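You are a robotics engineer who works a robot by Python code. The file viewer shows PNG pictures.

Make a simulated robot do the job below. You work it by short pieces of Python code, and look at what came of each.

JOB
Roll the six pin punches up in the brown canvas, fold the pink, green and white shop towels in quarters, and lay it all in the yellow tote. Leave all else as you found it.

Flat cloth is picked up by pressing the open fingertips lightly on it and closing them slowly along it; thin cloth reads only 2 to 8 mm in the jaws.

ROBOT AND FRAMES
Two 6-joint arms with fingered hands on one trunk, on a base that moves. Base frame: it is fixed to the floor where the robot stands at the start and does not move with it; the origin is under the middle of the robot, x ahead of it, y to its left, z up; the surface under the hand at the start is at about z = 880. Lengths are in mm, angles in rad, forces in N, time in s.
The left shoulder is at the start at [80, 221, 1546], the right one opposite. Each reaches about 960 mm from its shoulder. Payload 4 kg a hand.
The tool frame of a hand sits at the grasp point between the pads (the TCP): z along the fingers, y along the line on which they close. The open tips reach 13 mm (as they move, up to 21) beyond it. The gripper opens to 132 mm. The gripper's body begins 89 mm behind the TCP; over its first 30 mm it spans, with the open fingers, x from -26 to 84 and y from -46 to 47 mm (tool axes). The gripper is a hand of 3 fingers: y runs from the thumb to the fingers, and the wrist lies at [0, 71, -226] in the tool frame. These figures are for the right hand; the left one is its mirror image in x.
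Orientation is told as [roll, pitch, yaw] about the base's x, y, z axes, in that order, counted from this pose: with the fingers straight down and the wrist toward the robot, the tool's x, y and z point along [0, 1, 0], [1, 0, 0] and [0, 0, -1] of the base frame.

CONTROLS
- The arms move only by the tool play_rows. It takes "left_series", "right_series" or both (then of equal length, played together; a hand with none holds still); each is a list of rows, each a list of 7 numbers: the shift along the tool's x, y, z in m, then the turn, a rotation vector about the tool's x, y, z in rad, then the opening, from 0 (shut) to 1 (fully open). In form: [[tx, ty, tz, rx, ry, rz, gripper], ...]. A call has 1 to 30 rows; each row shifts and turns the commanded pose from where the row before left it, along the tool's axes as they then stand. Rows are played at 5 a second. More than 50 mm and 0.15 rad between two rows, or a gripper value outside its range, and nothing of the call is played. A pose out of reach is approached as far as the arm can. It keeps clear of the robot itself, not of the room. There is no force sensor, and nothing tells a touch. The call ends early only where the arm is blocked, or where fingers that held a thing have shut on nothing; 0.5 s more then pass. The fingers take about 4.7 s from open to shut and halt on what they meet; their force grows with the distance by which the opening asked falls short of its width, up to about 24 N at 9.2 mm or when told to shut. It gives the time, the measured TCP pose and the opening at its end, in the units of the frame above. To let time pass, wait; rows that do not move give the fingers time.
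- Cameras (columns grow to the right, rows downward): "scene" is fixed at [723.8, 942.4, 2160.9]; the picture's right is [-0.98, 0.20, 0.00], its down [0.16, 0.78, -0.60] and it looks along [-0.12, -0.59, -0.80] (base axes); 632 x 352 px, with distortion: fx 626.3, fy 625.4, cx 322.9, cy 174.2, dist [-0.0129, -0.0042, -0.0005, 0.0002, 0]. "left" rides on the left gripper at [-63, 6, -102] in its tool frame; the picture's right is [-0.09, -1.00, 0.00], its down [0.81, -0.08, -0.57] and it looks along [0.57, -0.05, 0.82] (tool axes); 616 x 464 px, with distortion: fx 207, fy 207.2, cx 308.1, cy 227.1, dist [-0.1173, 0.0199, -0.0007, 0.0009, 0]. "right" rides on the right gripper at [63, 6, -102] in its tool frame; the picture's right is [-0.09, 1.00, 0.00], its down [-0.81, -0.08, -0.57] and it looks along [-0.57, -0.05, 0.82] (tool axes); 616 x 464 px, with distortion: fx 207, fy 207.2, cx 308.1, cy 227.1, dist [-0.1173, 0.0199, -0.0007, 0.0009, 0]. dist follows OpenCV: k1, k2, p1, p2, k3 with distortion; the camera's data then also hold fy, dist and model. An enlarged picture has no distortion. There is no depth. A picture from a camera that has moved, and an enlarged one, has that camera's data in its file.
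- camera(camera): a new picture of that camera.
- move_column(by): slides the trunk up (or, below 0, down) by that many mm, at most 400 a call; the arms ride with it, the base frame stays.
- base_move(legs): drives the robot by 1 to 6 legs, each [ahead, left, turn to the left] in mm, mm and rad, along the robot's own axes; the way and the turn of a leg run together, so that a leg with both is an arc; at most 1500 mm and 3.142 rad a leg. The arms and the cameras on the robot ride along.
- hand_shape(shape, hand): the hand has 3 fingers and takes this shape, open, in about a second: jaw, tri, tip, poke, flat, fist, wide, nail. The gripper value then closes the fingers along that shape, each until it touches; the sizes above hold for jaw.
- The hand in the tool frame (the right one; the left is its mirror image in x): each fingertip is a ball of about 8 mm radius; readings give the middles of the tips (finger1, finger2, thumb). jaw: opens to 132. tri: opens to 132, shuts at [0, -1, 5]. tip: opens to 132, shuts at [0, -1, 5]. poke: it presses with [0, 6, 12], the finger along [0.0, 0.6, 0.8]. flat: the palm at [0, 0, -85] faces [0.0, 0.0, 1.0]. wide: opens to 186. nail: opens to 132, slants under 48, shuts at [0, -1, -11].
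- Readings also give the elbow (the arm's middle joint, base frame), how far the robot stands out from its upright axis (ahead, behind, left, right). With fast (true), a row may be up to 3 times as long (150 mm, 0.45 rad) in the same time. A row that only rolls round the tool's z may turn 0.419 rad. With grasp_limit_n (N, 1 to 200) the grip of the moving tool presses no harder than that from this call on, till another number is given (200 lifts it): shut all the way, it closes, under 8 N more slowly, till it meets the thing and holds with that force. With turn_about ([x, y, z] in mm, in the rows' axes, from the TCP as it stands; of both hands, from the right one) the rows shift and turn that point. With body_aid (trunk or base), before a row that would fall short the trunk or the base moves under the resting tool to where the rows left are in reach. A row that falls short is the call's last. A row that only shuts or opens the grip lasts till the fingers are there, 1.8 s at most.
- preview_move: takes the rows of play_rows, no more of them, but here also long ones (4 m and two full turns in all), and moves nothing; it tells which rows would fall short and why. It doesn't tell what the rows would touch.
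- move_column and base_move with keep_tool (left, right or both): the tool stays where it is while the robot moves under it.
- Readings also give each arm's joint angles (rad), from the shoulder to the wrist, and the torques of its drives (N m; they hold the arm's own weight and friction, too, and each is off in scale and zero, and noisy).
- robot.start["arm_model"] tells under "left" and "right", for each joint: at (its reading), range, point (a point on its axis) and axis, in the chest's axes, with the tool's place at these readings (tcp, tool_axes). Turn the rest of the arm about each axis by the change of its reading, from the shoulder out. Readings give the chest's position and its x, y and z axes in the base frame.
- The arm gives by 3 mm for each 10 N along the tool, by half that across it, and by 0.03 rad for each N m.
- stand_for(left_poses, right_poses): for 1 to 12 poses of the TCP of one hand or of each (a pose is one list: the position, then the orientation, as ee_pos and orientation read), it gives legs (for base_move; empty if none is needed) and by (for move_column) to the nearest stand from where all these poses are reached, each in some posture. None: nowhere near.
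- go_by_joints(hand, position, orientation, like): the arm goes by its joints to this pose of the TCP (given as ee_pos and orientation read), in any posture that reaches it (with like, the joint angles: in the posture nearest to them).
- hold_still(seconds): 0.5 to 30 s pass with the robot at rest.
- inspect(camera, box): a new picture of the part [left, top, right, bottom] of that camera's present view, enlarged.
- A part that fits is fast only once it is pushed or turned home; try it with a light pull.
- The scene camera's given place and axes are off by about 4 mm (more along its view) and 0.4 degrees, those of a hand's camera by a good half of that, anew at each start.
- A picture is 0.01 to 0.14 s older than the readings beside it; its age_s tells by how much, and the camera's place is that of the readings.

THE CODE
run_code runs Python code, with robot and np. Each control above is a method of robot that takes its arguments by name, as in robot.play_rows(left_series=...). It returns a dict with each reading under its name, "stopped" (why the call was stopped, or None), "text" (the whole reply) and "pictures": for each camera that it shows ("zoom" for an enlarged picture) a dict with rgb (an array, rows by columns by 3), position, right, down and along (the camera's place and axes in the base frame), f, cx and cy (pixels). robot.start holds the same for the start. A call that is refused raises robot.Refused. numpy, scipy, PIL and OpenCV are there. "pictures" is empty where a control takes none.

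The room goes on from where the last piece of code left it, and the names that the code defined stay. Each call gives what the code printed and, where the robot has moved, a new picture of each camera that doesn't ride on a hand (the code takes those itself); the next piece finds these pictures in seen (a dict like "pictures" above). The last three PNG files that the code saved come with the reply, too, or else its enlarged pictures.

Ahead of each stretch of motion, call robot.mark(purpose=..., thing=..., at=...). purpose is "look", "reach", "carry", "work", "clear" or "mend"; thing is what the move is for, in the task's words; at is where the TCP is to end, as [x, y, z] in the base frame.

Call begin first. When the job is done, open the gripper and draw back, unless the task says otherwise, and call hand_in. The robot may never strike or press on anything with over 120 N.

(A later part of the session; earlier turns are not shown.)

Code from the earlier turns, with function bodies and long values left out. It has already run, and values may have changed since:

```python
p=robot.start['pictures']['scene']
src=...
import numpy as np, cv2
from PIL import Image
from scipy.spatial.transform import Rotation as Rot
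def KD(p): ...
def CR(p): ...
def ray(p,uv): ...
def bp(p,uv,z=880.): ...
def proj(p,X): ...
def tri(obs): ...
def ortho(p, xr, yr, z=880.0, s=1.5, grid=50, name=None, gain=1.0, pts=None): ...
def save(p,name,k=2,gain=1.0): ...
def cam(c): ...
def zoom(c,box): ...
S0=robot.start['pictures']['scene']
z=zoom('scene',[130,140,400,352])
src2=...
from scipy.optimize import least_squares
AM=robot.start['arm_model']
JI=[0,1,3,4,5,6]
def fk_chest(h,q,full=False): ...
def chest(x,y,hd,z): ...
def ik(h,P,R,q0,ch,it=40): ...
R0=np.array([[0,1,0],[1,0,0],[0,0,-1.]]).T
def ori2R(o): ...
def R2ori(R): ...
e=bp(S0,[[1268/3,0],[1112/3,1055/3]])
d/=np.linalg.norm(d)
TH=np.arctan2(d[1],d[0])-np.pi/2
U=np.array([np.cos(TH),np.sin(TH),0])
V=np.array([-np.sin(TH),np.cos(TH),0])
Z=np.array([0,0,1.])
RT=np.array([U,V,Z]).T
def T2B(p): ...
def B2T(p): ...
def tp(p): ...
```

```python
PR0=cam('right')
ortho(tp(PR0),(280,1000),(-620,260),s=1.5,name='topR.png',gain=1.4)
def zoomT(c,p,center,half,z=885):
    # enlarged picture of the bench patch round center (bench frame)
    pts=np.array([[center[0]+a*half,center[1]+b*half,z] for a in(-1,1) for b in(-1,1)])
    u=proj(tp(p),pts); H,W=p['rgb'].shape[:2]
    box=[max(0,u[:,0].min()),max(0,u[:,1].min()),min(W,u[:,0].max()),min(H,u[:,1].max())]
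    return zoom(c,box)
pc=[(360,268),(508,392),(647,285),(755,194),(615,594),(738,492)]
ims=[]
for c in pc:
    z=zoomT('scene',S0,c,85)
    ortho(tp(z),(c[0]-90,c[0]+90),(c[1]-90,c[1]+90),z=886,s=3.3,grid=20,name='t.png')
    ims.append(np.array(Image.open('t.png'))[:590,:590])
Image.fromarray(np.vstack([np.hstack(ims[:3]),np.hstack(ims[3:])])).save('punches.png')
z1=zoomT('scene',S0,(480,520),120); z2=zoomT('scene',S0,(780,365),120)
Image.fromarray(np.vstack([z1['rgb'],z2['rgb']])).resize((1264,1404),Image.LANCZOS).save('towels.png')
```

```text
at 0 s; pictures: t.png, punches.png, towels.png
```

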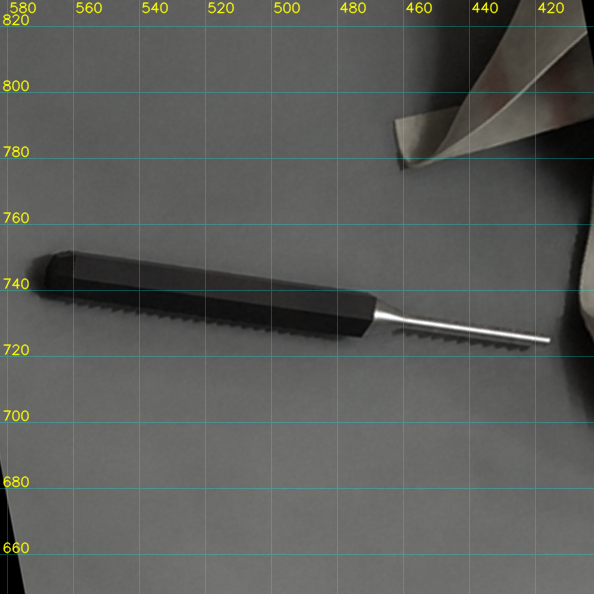

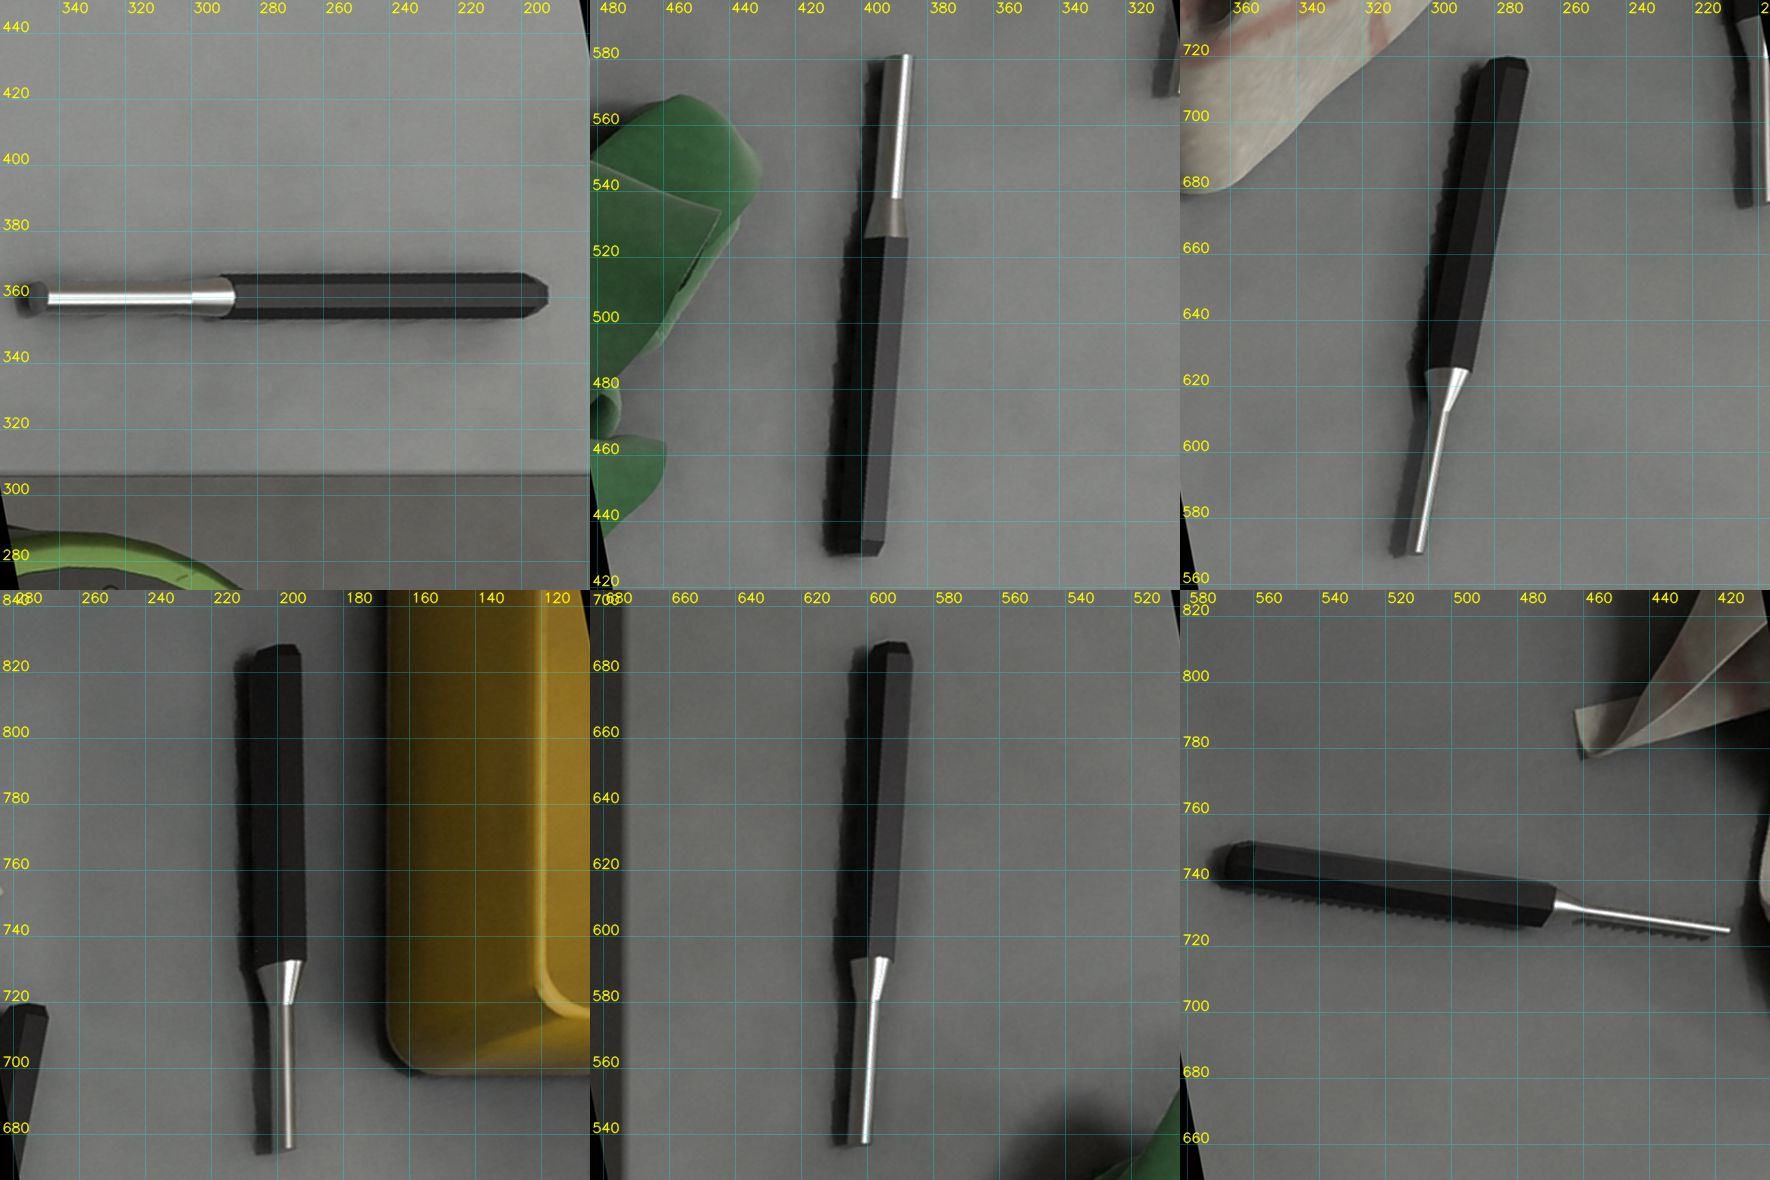

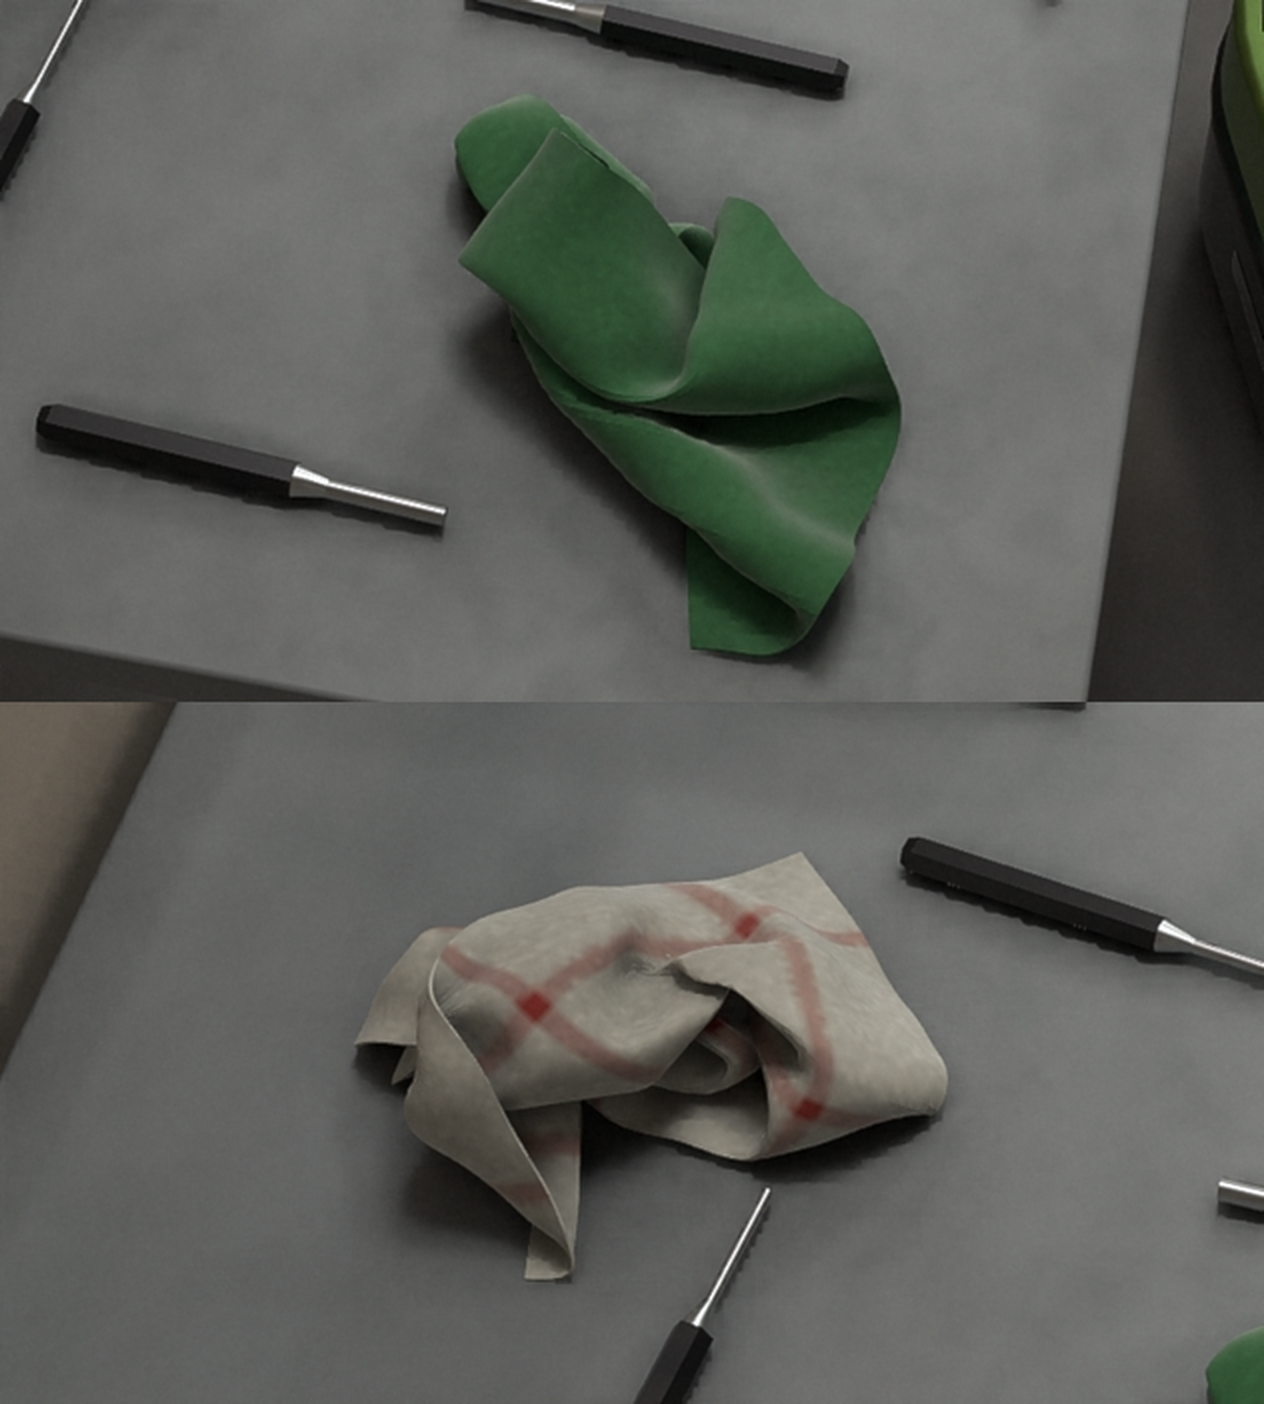

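View /workdir/runs/start0/topR.png

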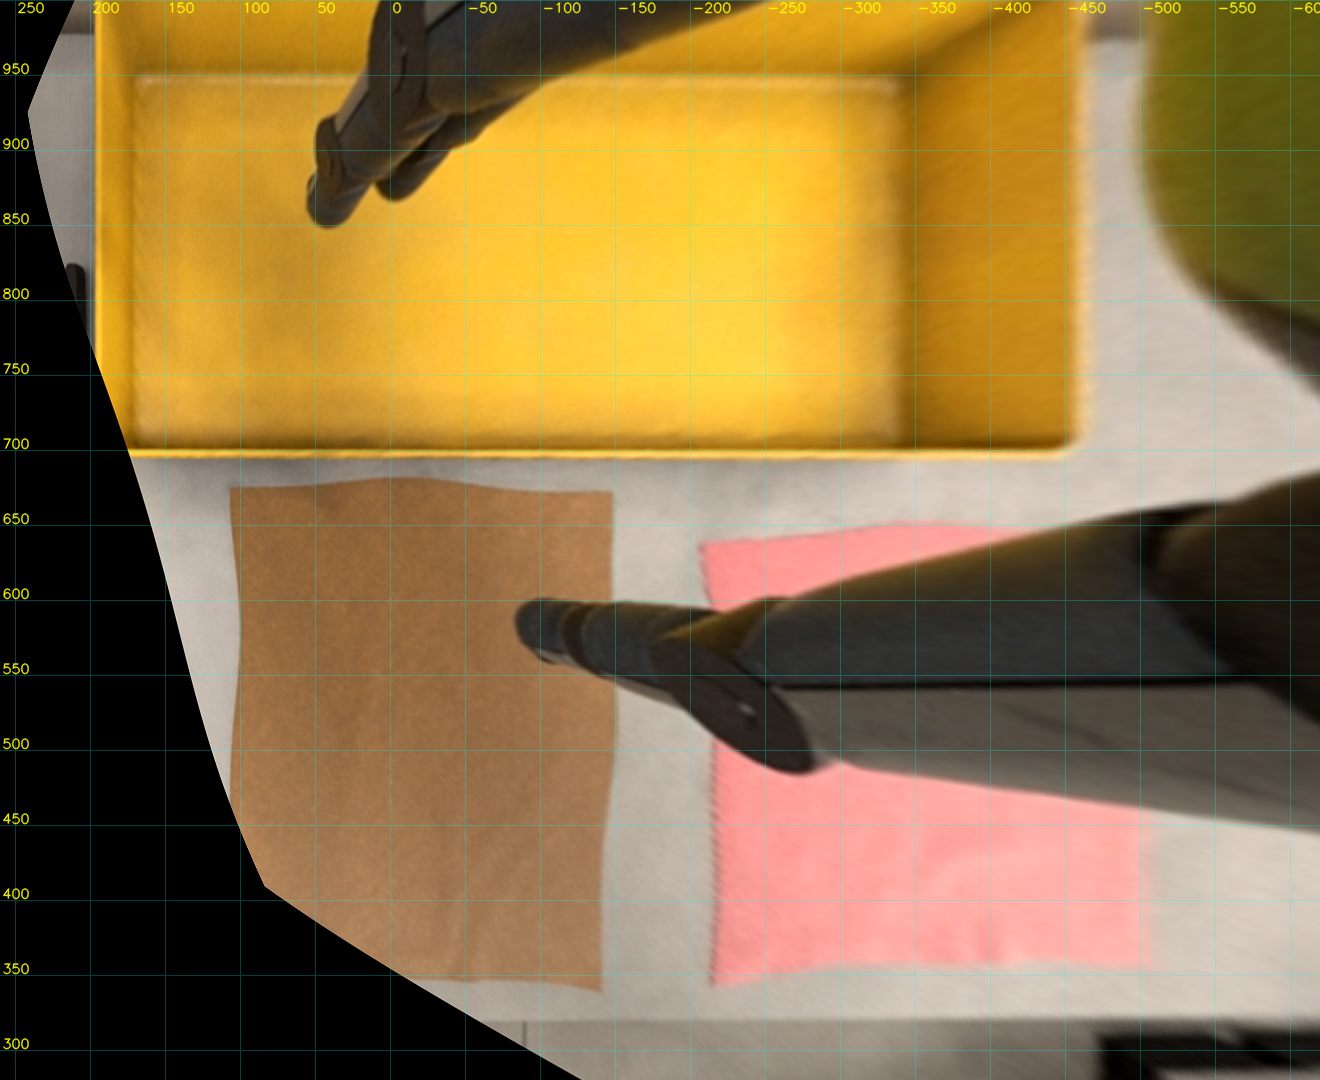

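```python
def zoomP(c,p,X,halfpx):
    u=proj(p,X); H,W=p['rgb'].shape[:2]
    b=[u[0]-halfpx,u[1]-halfpx*H/W,u[0]+halfpx,u[1]+halfpx*H/W]
    dx=max(0,-b[0])-max(0,b[2]-W); dy=max(0,-b[1])-max(0,b[3]-H)
    return zoom(c,[b[0]+dx,b[1]+dy,b[2]+dx,b[3]+dy])
def corner_px(z,X,maskf,dirs,rad=60):
    u=proj(z,X); im=cv2.GaussianBlur(z['rgb'],(0,0),1.0).astype(float)
    m=maskf(im); yy,xx=np.nonzero(m)
    k=(xx-u[0])**2+(yy-u[1])**2<rad**2
    xx,yy=xx[k],yy[k]
    P=bp(z,np.c_[xx,yy],X[2]); s=B2T(P)[:,:2]@np.array(dirs)
    i=np.argmax(s); return np.array([xx[i],yy[i]],float)
colr=lambda im:(im[...,0]-im[...,2])/(im.sum(-1)+1)>0.085
cs={'c_fl':((679,96),(675,107),(1,1)),'c_fr':((676,-171),(672,-148),(1,-1)),'c_nr':((334,-160),(338,-141),(-1,-1)),'p_fl':((640,-229),(638,-206),(1,1)),'p_nl':((336,-236),(343,-213),(-1,1))}
OBS={}; ims=[]
for k,(a,b,d) in cs.items():
    row=[]
    for c,p,q in (('scene',S0,a),('right',PR0,b)):
        X=T2B([q[0],q[1],880]); z=zoomP(c,p,X,52)
        try: uv=corner_px(z,X,colr,d,rad=25)
        except Exception as ex: print(k,c,ex); continue
        OBS.setdefault(k,[]).append((z,uv))
        im=z['rgb'].copy(); cv2.circle(im,(int(uv[0]),int(uv[1])),3,(0,255,255),1)
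        im=cv2.copyMakeBorder(im,80,80,80,80,0); row.append(cv2.resize(im[int(uv[1]):int(uv[1])+160,int(uv[0]):int(uv[0])+160],(320,320)))
    ims.append(np.vstack(row))
    X,res=tri(OBS[k]); print(k,B2T(X).round(1),np.round(res,1))
Image.fromarray(np.hstack(ims)).save('c.png')
# fingertips seen by the scene camera
r=robot.start; Rr=ori2R(r['right_orientation']); tips=np.array(r['right_ee_pos'])+np.array(r['right_fingertips'])@Rr.T
z=zoomP('scene',S0,tips.mean(0)+[-20,0,30],60); im=cv2.resize(z['rgb'],None,fx=2,fy=2)
for t in tips:
    u=proj(z,t)*2+.5; cv2.circle(im,(int(u[0]),int(u[1])),int(2*8*z['f']/np.linalg.norm(t-z['position'])),(255,0,255),1)
Image.fromarray(im).save('tips.png'); ZT0=z; TIPS0=tips
im=cv2.resize(PR0['rgb'],None,fx=2,fy=2)
for t in tips:
    u=proj(PR0,t)*2+.5; cv2.circle(im,(int(u[0]),int(u[1])),int(2*8*207/np.linalg.norm(t-PR0['position'])),(255,0,255),1)
Image.fromarray(im).save('tipsR.png')
```

```text
c_fl [675.3 105.7 891.4] [1. 1.]
c_fr [ 675.5 -121.9  915. ] [5.2 5.2]
c_nr [ 331.8 -151.   879.6] [6.1 6.1]
p_fl [ 638.  -222.1  876.9] [7.6 7.6]
p_nl [ 333.4 -228.6  877.5] [6.6 6.6]
at 0 s; pictures: c.png, tips.png, tipsR.png
```

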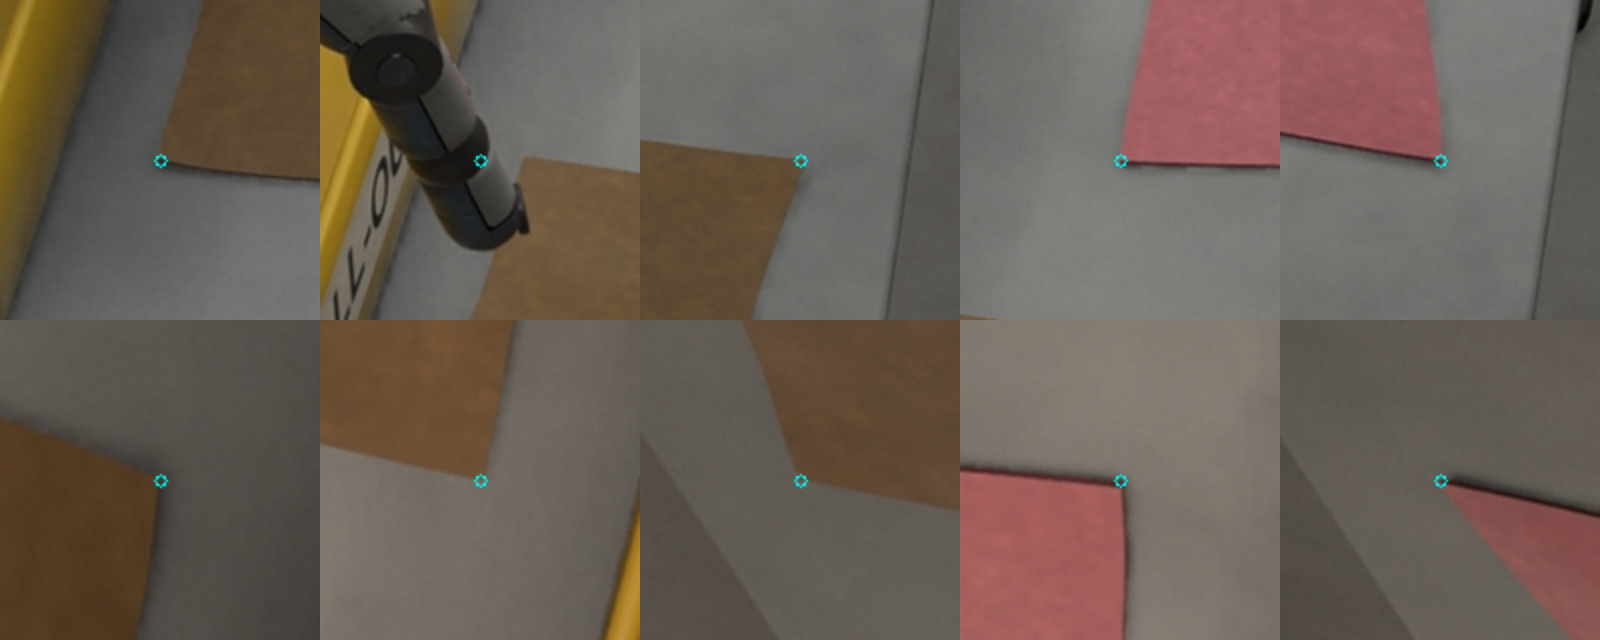

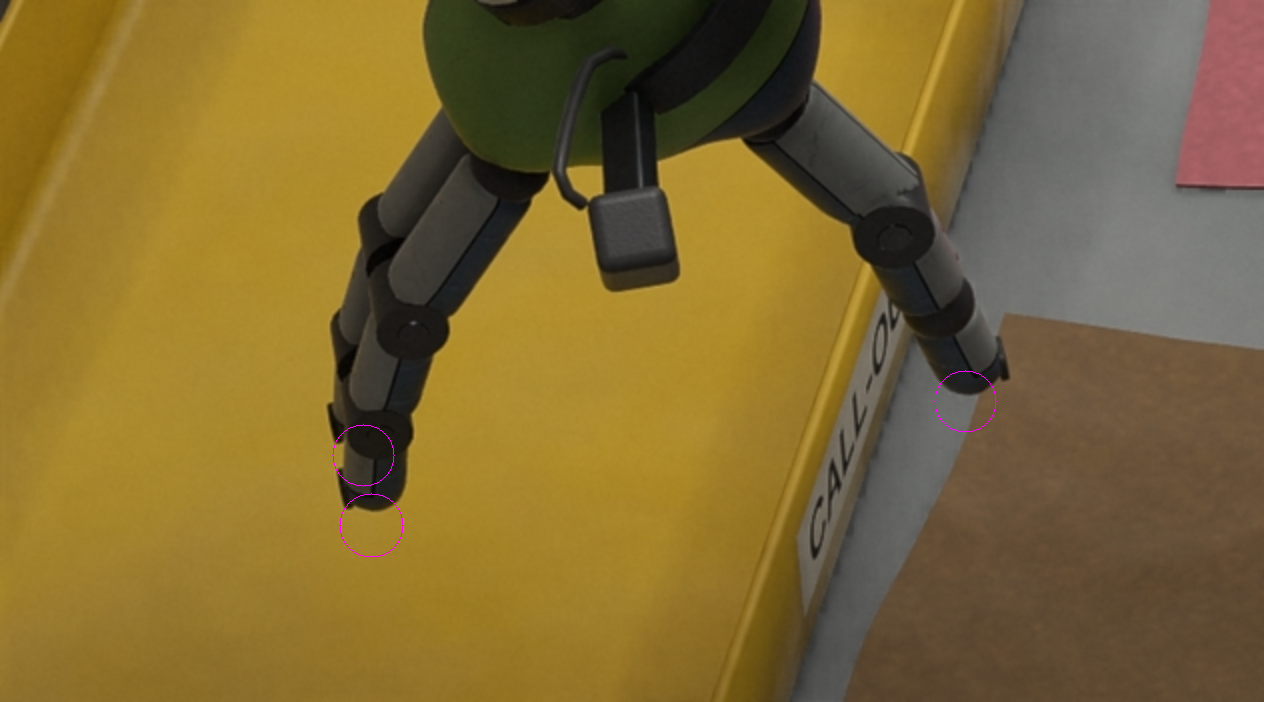

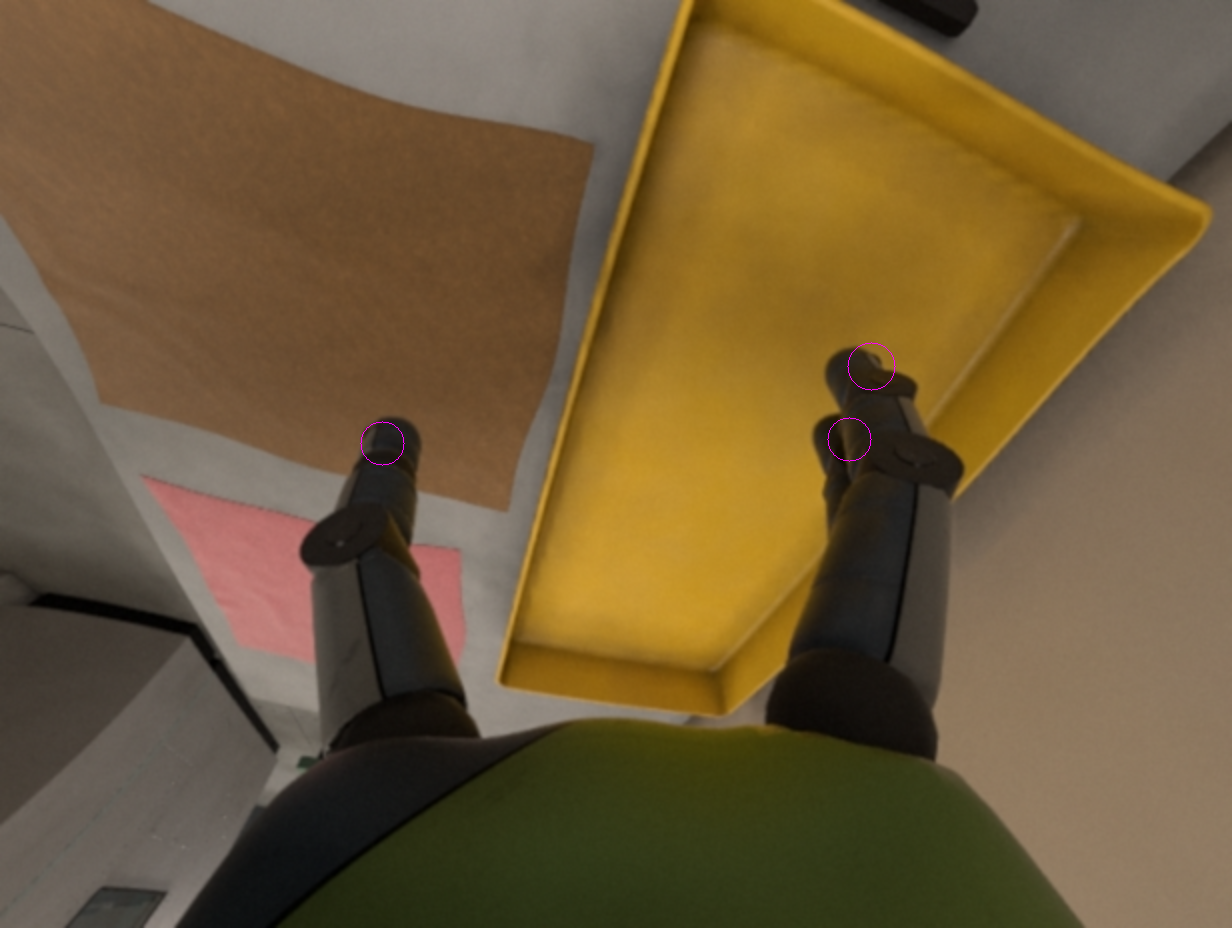

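```python
def virt(z,X,half=20,n=400):
    # virtual camera aimed at X; the picture spans +-half mm there
    o=np.array(z['position'],float); a=X-o; d=np.linalg.norm(a); a/=d
    rr=np.array(z['right'])-a*(np.array(z['right'])@a); rr/=np.linalg.norm(rr); dn=np.cross(a,rr)
    f=n/2/half*d
    v=dict(position=o,right=rr,down=dn,along=a,f=f,cx=n/2,cy=n/2)
    jj,ii=np.meshgrid(np.arange(n),np.arange(n))
    Pp=o+((jj-n/2)/f)[...,None]*rr*d+((ii-n/2)/f)[...,None]*dn*d+a*d
    u=proj(z,Pp.reshape(-1,3)).reshape(n,n,2).astype(np.float32)
    v['rgb']=cv2.remap(z['rgb'],u[...,0],u[...,1],cv2.INTER_CUBIC); return v
PL0=cam('left')
Rl=ori2R(r['left_orientation']); TIPSL=np.array(r['left_ee_pos'])+np.array(r['left_fingertips'])@Rl.T
VT={};rows=[]
for c,p,tp_ in (('right',PR0,TIPS0),('left',PL0,TIPSL),('scene',S0,TIPS0)):
    row=[]
    for i,t in enumerate(tp_):
        z=zoomP(c,p,t,55); v=virt(z,t); VT[c,i]=v
        im=(255*(v['rgb']/255.)**0.6).astype(np.uint8)
        for k in range(0,400,50):
            im[k,::4]=(0,255,255); im[::4,k]=(0,255,255)
        cv2.circle(im,(200,200),80,(255,0,255),1); row.append(im)
    rows.append(np.hstack(row))
Image.fromarray(np.vstack(rows)).save('tips.png')
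```

```text
at 0 s; pictures: tips.png
```

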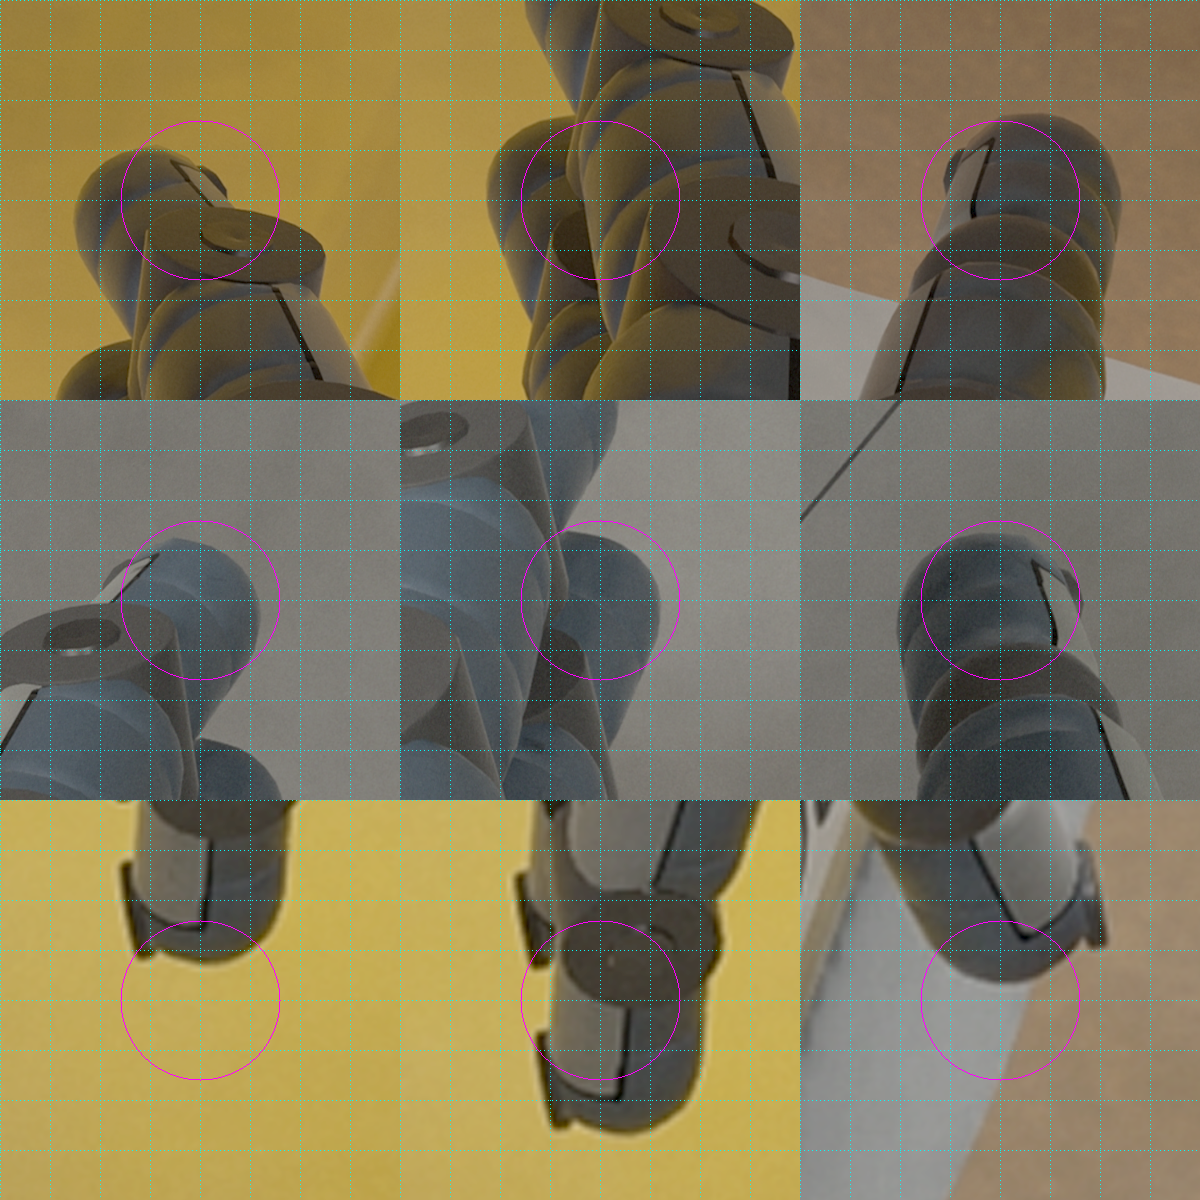

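```python
src3 = r'''
CAL={c:np.zeros(6) for c in('scene','left','right')}
def corr(p,c,x=None):
    x=CAL[c] if x is None else x
    C=CR(p); q=dict(p)
    u,s,vt=np.linalg.svd(C); C=u@vt
    q['position']=np.array(p['position'],float)+x[:3]@C
    C2=Rot.from_rotvec(x[3:]/1000).as_matrix().T@C
    q['right'],q['down'],q['along']=C2
    return q
def lite(p): return {k:v for k,v in p.items() if k!='rgb'}
def rres(c,p,uv,X,x):
    q=corr(p,c,x); d=ray(q,uv)[0]; e=X-q['position']; e=e-d*(e@d)
    return np.array([e@q['right'],e@q['down'],e@q['along']])
def bundle(known,free,zprior=(880,5)):
    # known: (cam,p,uv,X,sig); free: name->(list of (cam,p,uv,sig), dz above the bench or None, sig)
    names=list(free); cams=['scene','left','right']
    X0=[tri([(corr(p,c),uv) for c,p,uv,s in free[n][0]])[0] for n in names]
    x0=np.r_[np.concatenate([CAL[c] for c in cams]),880,np.ravel(X0)]
    def f(x):
        cal={c:x[6*i:6*i+6] for i,c in enumerate(cams)}; out=[]
        out.append(cal['scene']/np.array([4,4,8,7,7,7]))
        for c in cams[1:]: out.append(cal[c]/np.array([2.5,2.5,5,4.5,4.5,4.5]))
        out.append([(x[18]-zprior[0])/zprior[1]])
        for c,p,uv,X,s in known: out.append(rres(c,p,uv,X,cal[c])/s)
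        for i,n in enumerate(names):
            X=x[19+3*i:22+3*i]
            for c,p,uv,s in free[n][0]: out.append(rres(c,p,uv,X,cal[c])/s)
            if free[n][1] is not None: out.append([(X[2]-x[18]-free[n][1])/free[n][2]])
        return np.concatenate(out)
    s=least_squares(f,x0); cov=np.linalg.inv(s.jac.T@s.jac)
    for i,c in enumerate(cams): CAL[c]=s.x[6*i:6*i+6]; print(c,CAL[c].round(1),np.sqrt(np.diag(cov))[6*i:6*i+6].round(1))
    print('bench z',s.x[18].round(1),np.sqrt(cov[18,18]).round(1),'cost',s.cost.round(1),'maxres',np.abs(s.fun).max().round(1))
    return s.x[18],{n:B2T(s.x[19+3*i:22+3*i]).round(1) for i,n in enumerate(names)}
'''
open('/workdir/h3.py','w').write(src3); exec(src3)
nomR=np.array([[12.2,73.9,4.9],[-12.2,73.9,4.9],[0,-74.5,4.2]]); nomL=nomR*[-1,1,1]
TR=np.array(r['right_ee_pos'])+nomR@Rr.T; TL=np.array(r['left_ee_pos'])+nomL@Rl.T
KN=[('right',lite(VT['right',0]),(150,223),TR[0],.5),('right',lite(VT['right',1]),(163,192),TR[1],.5),('right',lite(VT['right',2]),(240,194),TR[2],.5),
('left',lite(VT['left',0]),(183,213),TL[0],.5),('left',lite(VT['left',1]),(184,208),TL[1],.5),('left',lite(VT['left',2]),(180,213),TL[2],.5),
('scene',lite(VT['scene',0]),(208,85),TR[0],1),('scene',lite(VT['scene',2]),(208,103),TR[2],1)]
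OBS['c_fr'][0]=(OBS['c_fr'][0][0],OBS['c_fr'][0][1]+[21,-2])
FR={k:([('scene',lite(v[0][0]),v[0][1],.6),('right',lite(v[1][0]),v[1][1],.6)],2.0,1.0) for k,v in OBS.items()}
ZT,pts=bundle(KN,FR); print(pts)
```

```text
scene [-1.5 -1.2 11.1 -7.3  0.4 -3.6] [3.5 3.6 5.5 2.2 2.1 2.9]
left [ 1.5 -1.2  0.4  0.   1.  -0. ] [0.7 0.7 5.  4.3 4.3 4.5]
right [ 2.  -1.  12.7 -6.  -3.3 -3.2] [0.5 0.6 3.4 3.7 3.3 2.8]
bench z 863.4 2.9 cost 91.7 maxres 9.3
{'c_fl': array([678.1,  99.5, 865. ]), 'c_fr': array([ 676.9, -162.1,  865.7]), 'c_nr': array([ 333. , -155.8,  865.3]), 'p_fl': array([ 640.4, -222.2,  865.4]), 'p_nl': array([ 335.7, -232. ,  864.8])}
at 0 s; pictures: none, as the robot has not moved
```

```python
def back(v,uv,p): return proj(p,np.array(v['position'])+200*ray(v,uv)[0])
P0={'right':lite(PR0),'left':lite(PL0),'scene':lite(S0)}
KN=[(c,P0[c],back(v,uv,P0[c]),X,s) for c,v,uv,X,s in KN]
for c in CAL: CAL[c]=np.zeros(6)
ZT,pts=bundle(KN,FR); print(pts)
```

```text
scene [-1.3  0.9  0.9 -5.2  1.2 -5.7] [3.5 3.5 6.9 2.2 2.1 2.8]
left [ 1.9 -1.1 -0.9  0.1  0.6  0.4] [0.8 0.6 0.6 4.4 4.3 3. ]
right [ 0.2  0.3 -8.1 -1.7  2.1 -3.7] [0.6 0.5 0.6 3.3 3.  2.6]
bench z 879.3 1.7 cost 7.5 maxres 1.6
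{'c_fl': array([673.8, 110.6, 881.3]), 'c_fr': array([ 673.4, -151.2,  881.6]), 'c_nr': array([ 331. , -145. ,  881.6]), 'p_fl': array([ 637.3, -211. ,  881.4]), 'p_nl': array([ 333.8, -221.1,  880.8])}
at 0 s; pictures: none, as the robot has not moved
```

```python
src4 = r'''
from scipy.spatial.transform import Slerp
from scipy.interpolate import PchipInterpolator
D2R=np.pi/180
ST={'r':robot.start}
def upd(r):
    if 'left_ee_pos' in r: ST['r']=r
    return r
def RH(yaw,tu=0,tv=0):
    # bench-frame tool rotation: yaw (deg) about vertical, then lean so the fingers point tu deg toward +u, tv deg toward +v
    lean=Rot.from_rotvec(np.array([tv,-tu,0])*D2R).as_matrix()
    return lean@Rot.from_euler('z',yaw*D2R).as_matrix()@R0
def pose(h):
    r=ST['r']; return B2T(r[h+'_ee_pos']),RT.T@ori2R(r[h+'_orientation'])
def yawof(R): return np.degrees(np.arctan2(R[1,1],R[0,1]))
def tips(h):
    P,R=pose(h); return P+np.array(ST['r'][h+'_fingertips'])@R.T
def chT():
    r=ST['r']; return B2T(r['chest position']),RT.T@np.array(r['chest axes']).T
def show():
    r=ST['r']
    for h in('left','right'):
        P,R=pose(h); print(h,P.round(1),'yaw',yawof(R).round(1),'z',R[:,2].round(2),'w',r[h+'_grip_width'],'q',np.round(r[h+'_joint angles'],2))
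    b=r['robot x, y, heading']; print('t',r['time'],'base',B2T([b[0],b[1],0])[:2].round(0),round(b[2]-TH,3),'chest z',r['chest position'][2],'stopped',r['stopped'])
def pic(c): return tp(corr(cam(c),c))
def zpic(c,p,X,halfpx): return tp(corr(zoomP(c,p,np.array(X,float),halfpx),c))
GR={'left':1.0,'right':1.0}
def path(start,wps,v=45.,w=0.14,ease=True,n=None):
    # start=(P,R,g); wps: list of (P,R,g[,speed mm/row]); smooth curve through them -> list of (P,R,g) per row
    Ps=[np.array(start[0],float)];Rs=[start[1]];gs=[start[2]];ts=[0.]
    for wp in wps:
        P=np.array(wp[0],float) if wp[0] is not None else Ps[-1]
        R=wp[1] if wp[1] is not None else Rs[-1]; g=wp[2] if wp[2] is not None else gs[-1]
        sp=wp[3] if len(wp)>3 else v
        a=np.linalg.norm(Rot.from_matrix(Rs[-1].T@R).as_rotvec())
        dt=max(np.linalg.norm(P-Ps[-1])/sp,a/w,0.5) if sp>0 else -sp
        Ps.append(P);Rs.append(R);gs.append(g);ts.append(ts[-1]+dt)
    ts=np.array(ts); Ps=np.array(Ps)
    fp=PchipInterpolator(ts,Ps) if len(ts)>2 else (lambda t:np.array([np.interp(t,ts,Ps[:,i]) for i in range(3)]).T)
    sl=Slerp(ts,Rot.from_matrix(np.array(Rs)))
    N=n or int(np.ceil(ts[-1]-1e-6))
    while True:
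        t=np.linspace(0,ts[-1],N+1)
        P=fp(t);R=sl(np.clip(t,0,ts[-1])).as_matrix();g=np.interp(t,ts,gs)
        dm=np.linalg.norm(np.diff(P,axis=0),axis=1).max()
        am=max(np.linalg.norm(Rot.from_matrix(R[i].T@R[i+1]).as_rotvec()) for i in range(N))
        if (dm<49.5 and am<0.149) or n: break
        N+=1
    return [(P[i],R[i],g[i]) for i in range(1,N+1)]
def rows_of(start,tr):
    P,R=start[0],start[1]; out=[]
    for P2,R2,g in tr:
        out.append([float(x) for x in np.r_[R.T@(P2-P)/1000,Rot.from_matrix(R.T@R2).as_rotvec(),np.clip(g,0,1)]]); P,R=P2,R2
    return out
def check(h,tr,q=None,ch=None,verbose=False):
    q=np.array(ST['r'][h+'_joint angles'] if q is None else q,float); ch=ch or chT()
    rg=np.array(AM[h]['range']); worst=0;jump=0;mg=9;qs=[]
    for i,(P,R,g) in enumerate(tr):
        q2,e=ik(h,P,R,q,ch); worst=max(worst,e); jump=max(jump,np.abs(q2-q).max()); q=q2; qs.append(q)
        m=np.minimum(q-rg[:,0],rg[:,1]-q)[JI].min(); mg=min(mg,m)
        if verbose: print(i,np.round(P),round(e,1),q.round(2))
    return dict(err=round(worst,1),jump=round(jump,2),margin=round(mg,2),q=q.round(2))
CMD={}
def cur(h):
    if h in CMD: return CMD[h]+(GR[h],)
    return pose(h)+(GR[h],)
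def plan(L=None,R=None,**k):
    trs={h:path(cur(h),w,**k) for h,w in(('left',L),('right',R)) if w}
    if len(trs)==2:
        n=max(len(t) for t in trs.values()); k=dict(k); k['n']=n
        trs={h:path(cur(h),w,**k) for h,w in(('left',L),('right',R))}
    return trs
def play(trs,force=False,**kw):
    for h,t in trs.items():
        c=check(h,t)
        if (c['err']>4 or c['jump']>0.7) and not force:
            print(h,c); check(h,t,verbose=True); raise RuntimeError('path not feasible')
    rows={h:rows_of(cur(h),t) for h,t in trs.items()}; n=len(next(iter(rows.values())))
    nb=int(np.ceil(n/30)); cuts=np.linspace(0,n,nb+1).round().astype(int)
    for a,b in zip(cuts[:-1],cuts[1:]):
        r=upd(robot.play_rows(**{h+'_series':x[a:b] for h,x in rows.items()},**kw))
        for h,t in trs.items():
            GR[h]=float(t[b-1][2]); CMD[h]=(t[b-1][0],t[b-1][1])
        if r['stopped']:
            print('STOPPED',r['stopped']); print(r['text'][:600])
            for h in trs: CMD.pop(h,None)
            return r
    return r
def go(L=None,R=None,kw={},force=False,**k): return play(plan(L,R,**k),force=force,**kw)
def mark(purpose,thing,at): robot.mark(purpose=purpose,thing=thing,at=[float(x) for x in T2B(at)])
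def grip(L=None,R=None,n=1,**kw):
    trs={h:[(cur(h)[0],cur(h)[1],g)]*n for h,g in(('left',L),('right',R)) if g is not None}
    return play(trs,force=True,**kw)
def chP(u,v,hd,z): return chest(u,v,hd,z)
'''
open('/workdir/h4.py','w').write(src4); exec(src4)
show()
S0c=tp(corr(S0,'scene')); S0t=tp(S0)
def fix(u,v,z=886): return bp(S0c,proj(S0t,[u,v,z]),885.3)
PU={1:((360.3,194),(360,346)),2:((430,400.5),(581,388.5)),3:((718.5,276),(569.5,302.5)),4:((827,199),(675.5,196.5)),5:((688,593),(537,601)),6:((745.5,565),(725,415))}
PG={}
for k,(a,b) in PU.items():
    a,b=fix(*a),fix(*b); d=(b-a)/np.linalg.norm(b-a); PG[k]=(a,b); print(k,a.round(1),b.round(1),np.linalg.norm(b-a).round(1),'grasp',(a+d*55).round(1),'dir',np.degrees(np.arctan2(d[1],d[0])).round(1))
def yawmap(h,P,ch,tu=0,tv=0):
    s=''
    for yaw in range(-180,180,10):
        best=1e9
        for q0 in ([0,.6,0,1.1,0,-1.5,0],[0,.6,0,1.1,1.2,-1,1.5],[0,.6,0,1.1,-1.2,-1,-1.5],[0,.6,0,1.1,1.2,-1,-1.5],[0,.6,0,1.1,-1.2,-1,1.5]):
            q,e=ik(h,P,RH(yaw,tu,tv),q0,ch,it=25); best=min(best,e)
            if e<2: break
        s+=('#' if q[5]<0 else '+') if best<2 else '.'
        if yaw%90==80: s+=' '
    return s
print('yaw -180..170 in tens')
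for bu,bv,cz in [(0,100,1500),(50,100,1480)]:
    ch=chP(bu,bv,0,cz); print(bu,bv,cz)
    for P in [(358,257),(483,405),(662,293),(770,207),(632,603),(736,519),(440,-17),(335,80),(670,80)]:
        print(P,yawmap('left',[P[0],P[1],893],ch))
```

```text
left [   5.8  782.6 1020.9] yaw 22.4 z [-0. -0. -1.] w 131.8 q [ 1.04  0.57  0.    1.11 -0.65 -1.98 -1.22]
right [ 708.9   34.4 1022.1] yaw 22.5 z [-0. -0. -1.] w 131.8 q [ 0.03  0.99  0.    0.33 -0.02 -2.02 -0.03]
t 0.0 base [1. 0.] 0.394 chest z 1545.5 stopped None
1 [358.3 203.6 885.3] [357.4 354.6 885.3] 151.0 grasp [358.  258.6 885.3] dir 90.3
2 [427.  409.3 885.3] [577.3 398.4 885.3] 150.7 grasp [481.8 405.3 885.3] dir -4.1
3 [714.3 287.7 885.3] [566.1 312.9 885.3] 150.3 grasp [660.1 296.9 885.3] dir 170.3
4 [822.2 212.2 885.3] [671.8 208.5 885.3] 150.4 grasp [767.2 210.8 885.3] dir -178.6
5 [683.2 602.4 885.3] [532.9 609.4 885.3] 150.5 grasp [628.3 604.9 885.3] dir 177.3
6 [740.4 574.9 885.3] [720.4 425.7 885.3] 150.5 grasp [733.1 520.4 885.3] dir -97.6
yaw -180..170 in tens
0 100 1500
(358, 257) ######### #........ ......### ########. 
(483, 405) #.####### #####.... ........# ######### 
(662, 293) .######## ##....... .......## ######### 
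(770, 207) ......... ......... ......... ......... 
(632, 603) ###.##### ##....... ......... ....##### 
(736, 519) ......... ......... ......... ......... 
(440, -17) ######### #........ .######## #####.### 
(335, 80) ########. ......... ...###### #####.### 
(670, 80) #####.... ......... ......... .######.# 
50 100 1480
(358, 257) ######### #........ ......### ######### 
(483, 405) #.####### ####..... ......... ######### 
(662, 293) .######## ######... ....##### ######### 
(770, 207) ######... ......... ......... ..######. 
(632, 603) ###.##### ########. ........# ######### 
(736, 519) ##.###### #........ ......... ....##### 
(440, -17) ########. ......... ..####### ####.#### 
(335, 80) ######... ......... ...###### ####.#### 
(670, 80) ######### #........ ....##### #######.#
at 0 s; pictures: none, as the robot has not moved
```

```python
for zz in (250,300,350):
    print(zz,[bp(corr(S0,'scene'),np.array(p)/3,zz)[:2].round(0) for p in [(1190,700),(1270,960),(1425,665),(1500,858),(1450,595),(1560,940)]])
def gp(k,s=55):
    a,b=PG[k]; d=(b-a)/np.linalg.norm(b-a); ang=np.degrees(np.arctan2(d[1],d[0]))
    yaw=(ang+90+225)%180-225
    return np.r_[(a+d*s)[:2],893.],yaw
for bu,bv,cz in [(60,60,1450),(80,60,1450),(80,0,1430),(100,0,1450),(60,60,1400)]:
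    ch=chP(bu,bv,0,cz); print(bu,bv,cz)
    for k in PG:
        P,y=gp(k); q,e=ik('left',P,RH(y),[0,.6,0,1.1,-.8,-1,2.0],ch); q1,e1=ik('left',P,RH(y),[0,.6,0,1.1,.8,-1,-2.0],ch)
        if e1<e: q,e=q1,e1
        tr=path((P,RH(y),0),[(P+[0,0,70],RH(y),0),([450,-25,960],RH(-180),0),([450,-25,895],RH(-180),0)])
        print(' ',k,round(y),round(e,1),q.round(2),check('left',tr,q,ch))
```

```text
250 [array([ 228., -146.]), array([231., 189.]), array([ -63., -137.]), array([-58., 123.]), array([-128., -229.]), array([-86., 230.])]
300 [array([ 241., -117.]), array([244., 209.]), array([ -42., -109.]), array([-37., 145.]), array([-106., -198.]), array([-65., 248.])]
350 [array([254., -89.]), array([257., 229.]), array([-21., -81.]), array([-17., 166.]), array([ -83., -167.]), array([-44., 267.])]
60 60 1450
  1 -180 0.0 [-0.15 -0.64  0.    2.3  -0.12 -0.97 -2.95] {'err': np.float64(0.0), 'jump': np.float64(0.15), 'margin': np.float64(0.02), 'q': array([-0.9 ,  0.02,  0.  ,  1.79, -0.54, -1.37, -2.25])}
  2 -94 0.0 [ 0.16 -0.1   0.    1.91 -0.68 -1.61 -1.9 ] {'err': np.float64(0.0), 'jump': np.float64(0.14), 'margin': np.float64(0.24), 'q': array([-0.9 ,  0.02,  0.  ,  1.79, -0.54, -1.37, -2.25])}
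  3 -100 0.0 [-0.1   0.36  0.    1.34 -0.7  -1.63 -1.7 ] {'err': np.float64(0.0), 'jump': np.float64(0.12), 'margin': np.float64(0.24), 'q': array([-0.9 ,  0.02,  0.  ,  1.79, -0.54, -1.37, -2.25])}
  4 -89 6.2 [-0.22  0.94  0.    0.33 -0.67 -1.49 -1.19] {'err': np.float64(0.0), 'jump': np.float64(0.32), 'margin': np.float64(0.28), 'q': array([-0.9 ,  0.02,  0.  ,  1.79, -0.54, -1.37, -2.25])}
  5 -93 0.0 [ 0.48  0.47  0.    1.17 -0.61 -1.3  -2.03] {'err': np.float64(0.0), 'jump': np.float64(0.13), 'margin': np.float64(0.38), 'q': array([-0.9 ,  0.02,  0.  ,  1.79, -0.54, -1.37, -2.25])}
  6 -188 0.0 [ 0.45  0.58  0.    0.99  0.43 -1.    2.44] {'err': np.float64(392.7), 'jump': np.float64(0.13), 'margin': np.float64(0.0), 'q': array([-0.89,  0.13,  0.  ,  1.72, -0.53, -1.4 ,  3.  ])}
80 60 1450
  1 -180 0.0 [-0.17 -0.7   0.    2.32 -0.14 -0.93 -2.92] {'err': np.float64(0.0), 'jump': np.float64(0.16), 'margin': np.float64(0.04), 'q': array([-0.94, -0.01,  0.  ,  1.82, -0.56, -1.39, -2.21])}
  2 -94 0.0 [ 0.17 -0.15  0.    1.96 -0.67 -1.6  -1.91] {'err': np.float64(0.0), 'jump': np.float64(0.15), 'margin': np.float64(0.24), 'q': array([-0.94, -0.01,  0.  ,  1.82, -0.56, -1.39, -2.21])}
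  3 -100 0.0 [-0.11  0.3   0.    1.42 -0.7  -1.65 -1.72] {'err': np.float64(0.0), 'jump': np.float64(0.12), 'margin': np.float64(0.21), 'q': array([-0.94, -0.01,  0.  ,  1.82, -0.56, -1.39, -2.21])}
  4 -89 0.0 [-0.22  0.8   0.    0.6  -0.67 -1.59 -1.27] {'err': np.float64(0.0), 'jump': np.float64(0.24), 'margin': np.float64(0.22), 'q': array([-0.94, -0.01,  0.  ,  1.82, -0.56, -1.39, -2.21])}
  5 -93 0.0 [ 0.5   0.41  0.    1.26 -0.6  -1.31 -2.07] {'err': np.float64(0.0), 'jump': np.float64(0.14), 'margin': np.float64(0.35), 'q': array([-0.94, -0.01,  0.  ,  1.82, -0.56, -1.39, -2.21])}
  6 -188 0.0 [ 0.46  0.52  0.    1.09  0.43 -1.04  2.44] {'err': np.float64(403.5), 'jump': np.float64(0.14), 'margin': np.float64(0.0), 'q': array([-0.93,  0.11,  0.  ,  1.75, -0.55, -1.43,  3.  ])}
80 0 1430
  1 -180 0.0 [ 0.29 -0.7   0.    2.38  0.21 -1.01  2.81] {'err': np.float64(356.4), 'jump': np.float64(0.22), 'margin': np.float64(0.0), 'q': array([-0.83, -0.03,  0.  ,  1.96, -0.5 , -1.44,  3.  ])}
  2 -94 0.0 [ 0.35 -0.1   0.    1.98 -0.63 -1.55 -2.08] {'err': np.float64(0.0), 'jump': np.float64(0.16), 'margin': np.float64(0.25), 'q': array([-0.84, -0.12,  0.  ,  2.  , -0.51, -1.39, -2.33])}
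  3 -100 0.0 [ 0.02  0.3   0.    1.49 -0.69 -1.62 -1.85] {'err': np.float64(0.0), 'jump': np.float64(0.12), 'margin': np.float64(0.25), 'q': array([-0.84, -0.12,  0.  ,  2.  , -0.51, -1.39, -2.33])}
  4 -89 0.0 [-0.13  0.72  0.    0.81 -0.69 -1.64 -1.42] {'err': np.float64(0.0), 'jump': np.float64(0.17), 'margin': np.float64(0.22), 'q': array([-0.84, -0.12,  0.  ,  2.  , -0.51, -1.39, -2.33])}
  5 -93 0.0 [ 0.6   0.51  0.    1.16 -0.57 -1.26 -2.15] {'err': np.float64(0.0), 'jump': np.float64(0.14), 'margin': np.float64(0.33), 'q': array([-0.84, -0.12,  0.  ,  2.  , -0.51, -1.39, -2.33])}
  6 -188 0.0 [ 0.55  0.62  0.    0.99  0.48 -1.08  2.34] {'err': np.float64(356.4), 'jump': np.float64(0.14), 'margin': np.float64(0.0), 'q': array([-0.83, -0.03,  0.  ,  1.96, -0.5 , -1.44,  3.  ])}
100 0 1450
  1 -180 0.0 [ 0.34 -0.75  0.    2.34  0.26 -0.93  2.73] {'err': np.float64(381.0), 'jump': np.float64(0.26), 'margin': np.float64(0.0), 'q': array([-0.87, -0.06,  0.  ,  1.94, -0.52, -1.41,  3.  ])}
  2 -94 0.0 [ 0.37 -0.16  0.    1.97 -0.62 -1.49 -2.06] {'err': np.float64(0.0), 'jump': np.float64(0.18), 'margin': np.float64(0.25), 'q': array([-0.89, -0.17,  0.  ,  1.98, -0.53, -1.36, -2.26])}
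  3 -100 0.0 [ 0.02  0.24  0.    1.51 -0.68 -1.59 -1.83] {'err': np.float64(0.0), 'jump': np.float64(0.12), 'margin': np.float64(0.27), 'q': array([-0.89, -0.17,  0.  ,  1.98, -0.53, -1.36, -2.26])}
  4 -89 0.0 [-0.13  0.64  0.    0.88 -0.69 -1.64 -1.42] {'err': np.float64(0.0), 'jump': np.float64(0.17), 'margin': np.float64(0.22), 'q': array([-0.89, -0.17,  0.  ,  1.98, -0.53, -1.36, -2.26])}
  5 -93 0.0 [ 0.62  0.46  0.    1.18 -0.57 -1.23 -2.15] {'err': np.float64(0.0), 'jump': np.float64(0.15), 'margin': np.float64(0.33), 'q': array([-0.89, -0.17,  0.  ,  1.98, -0.53, -1.36, -2.26])}
  6 -188 0.0 [ 0.57  0.56  0.    1.02  0.49 -1.07  2.31] {'err': np.float64(381.0), 'jump': np.float64(0.15), 'margin': np.float64(0.0), 'q': array([-0.87, -0.06,  0.  ,  1.94, -0.52, -1.41,  3.  ])}
60 60 1400
  1 -180 0.0 [-0.15 -0.64  0.    2.44 -0.11 -1.12 -2.97] {'err': np.float64(39.1), 'jump': np.float64(0.15), 'margin': np.float64(0.0), 'q': array([-0.9 ,  0.05,  0.  ,  1.9 , -0.53, -1.49, -2.32])}
  2 -94 0.0 [ 0.16 -0.07  0.    2.03 -0.69 -1.73 -2.  ] {'err': np.float64(0.0), 'jump': np.float64(0.14), 'margin': np.float64(0.12), 'q': array([-0.9 ,  0.05,  0.  ,  1.9 , -0.53, -1.49, -2.32])}
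  3 -100 0.0 [-0.1   0.37  0.    1.47 -0.71 -1.74 -1.79] {'err': np.float64(0.0), 'jump': np.float64(0.12), 'margin': np.float64(0.14), 'q': array([-0.9 ,  0.05,  0.  ,  1.9 , -0.53, -1.49, -2.32])}
  4 -89 0.0 [-0.22  0.85  0.    0.65 -0.68 -1.67 -1.34] {'err': np.float64(0.0), 'jump': np.float64(0.19), 'margin': np.float64(0.17), 'q': array([-0.9 ,  0.05,  0.  ,  1.9 , -0.53, -1.49, -2.32])}
  5 -93 0.0 [ 0.48  0.47  0.    1.31 -0.6  -1.41 -2.12] {'err': np.float64(0.0), 'jump': np.float64(0.13), 'margin': np.float64(0.25), 'q': array([-0.9 ,  0.05,  0.  ,  1.9 , -0.53, -1.49, -2.32])}
  6 -188 0.0 [ 0.45  0.57  0.    1.14  0.4  -1.14  2.5 ] {'err': np.float64(364.2), 'jump': np.float64(0.13), 'margin': np.float64(0.0), 'q': array([-0.89,  0.15,  0.  ,  1.84, -0.53, -1.52,  3.  ])}
at 0 s; pictures: none, as the robot has not moved
```

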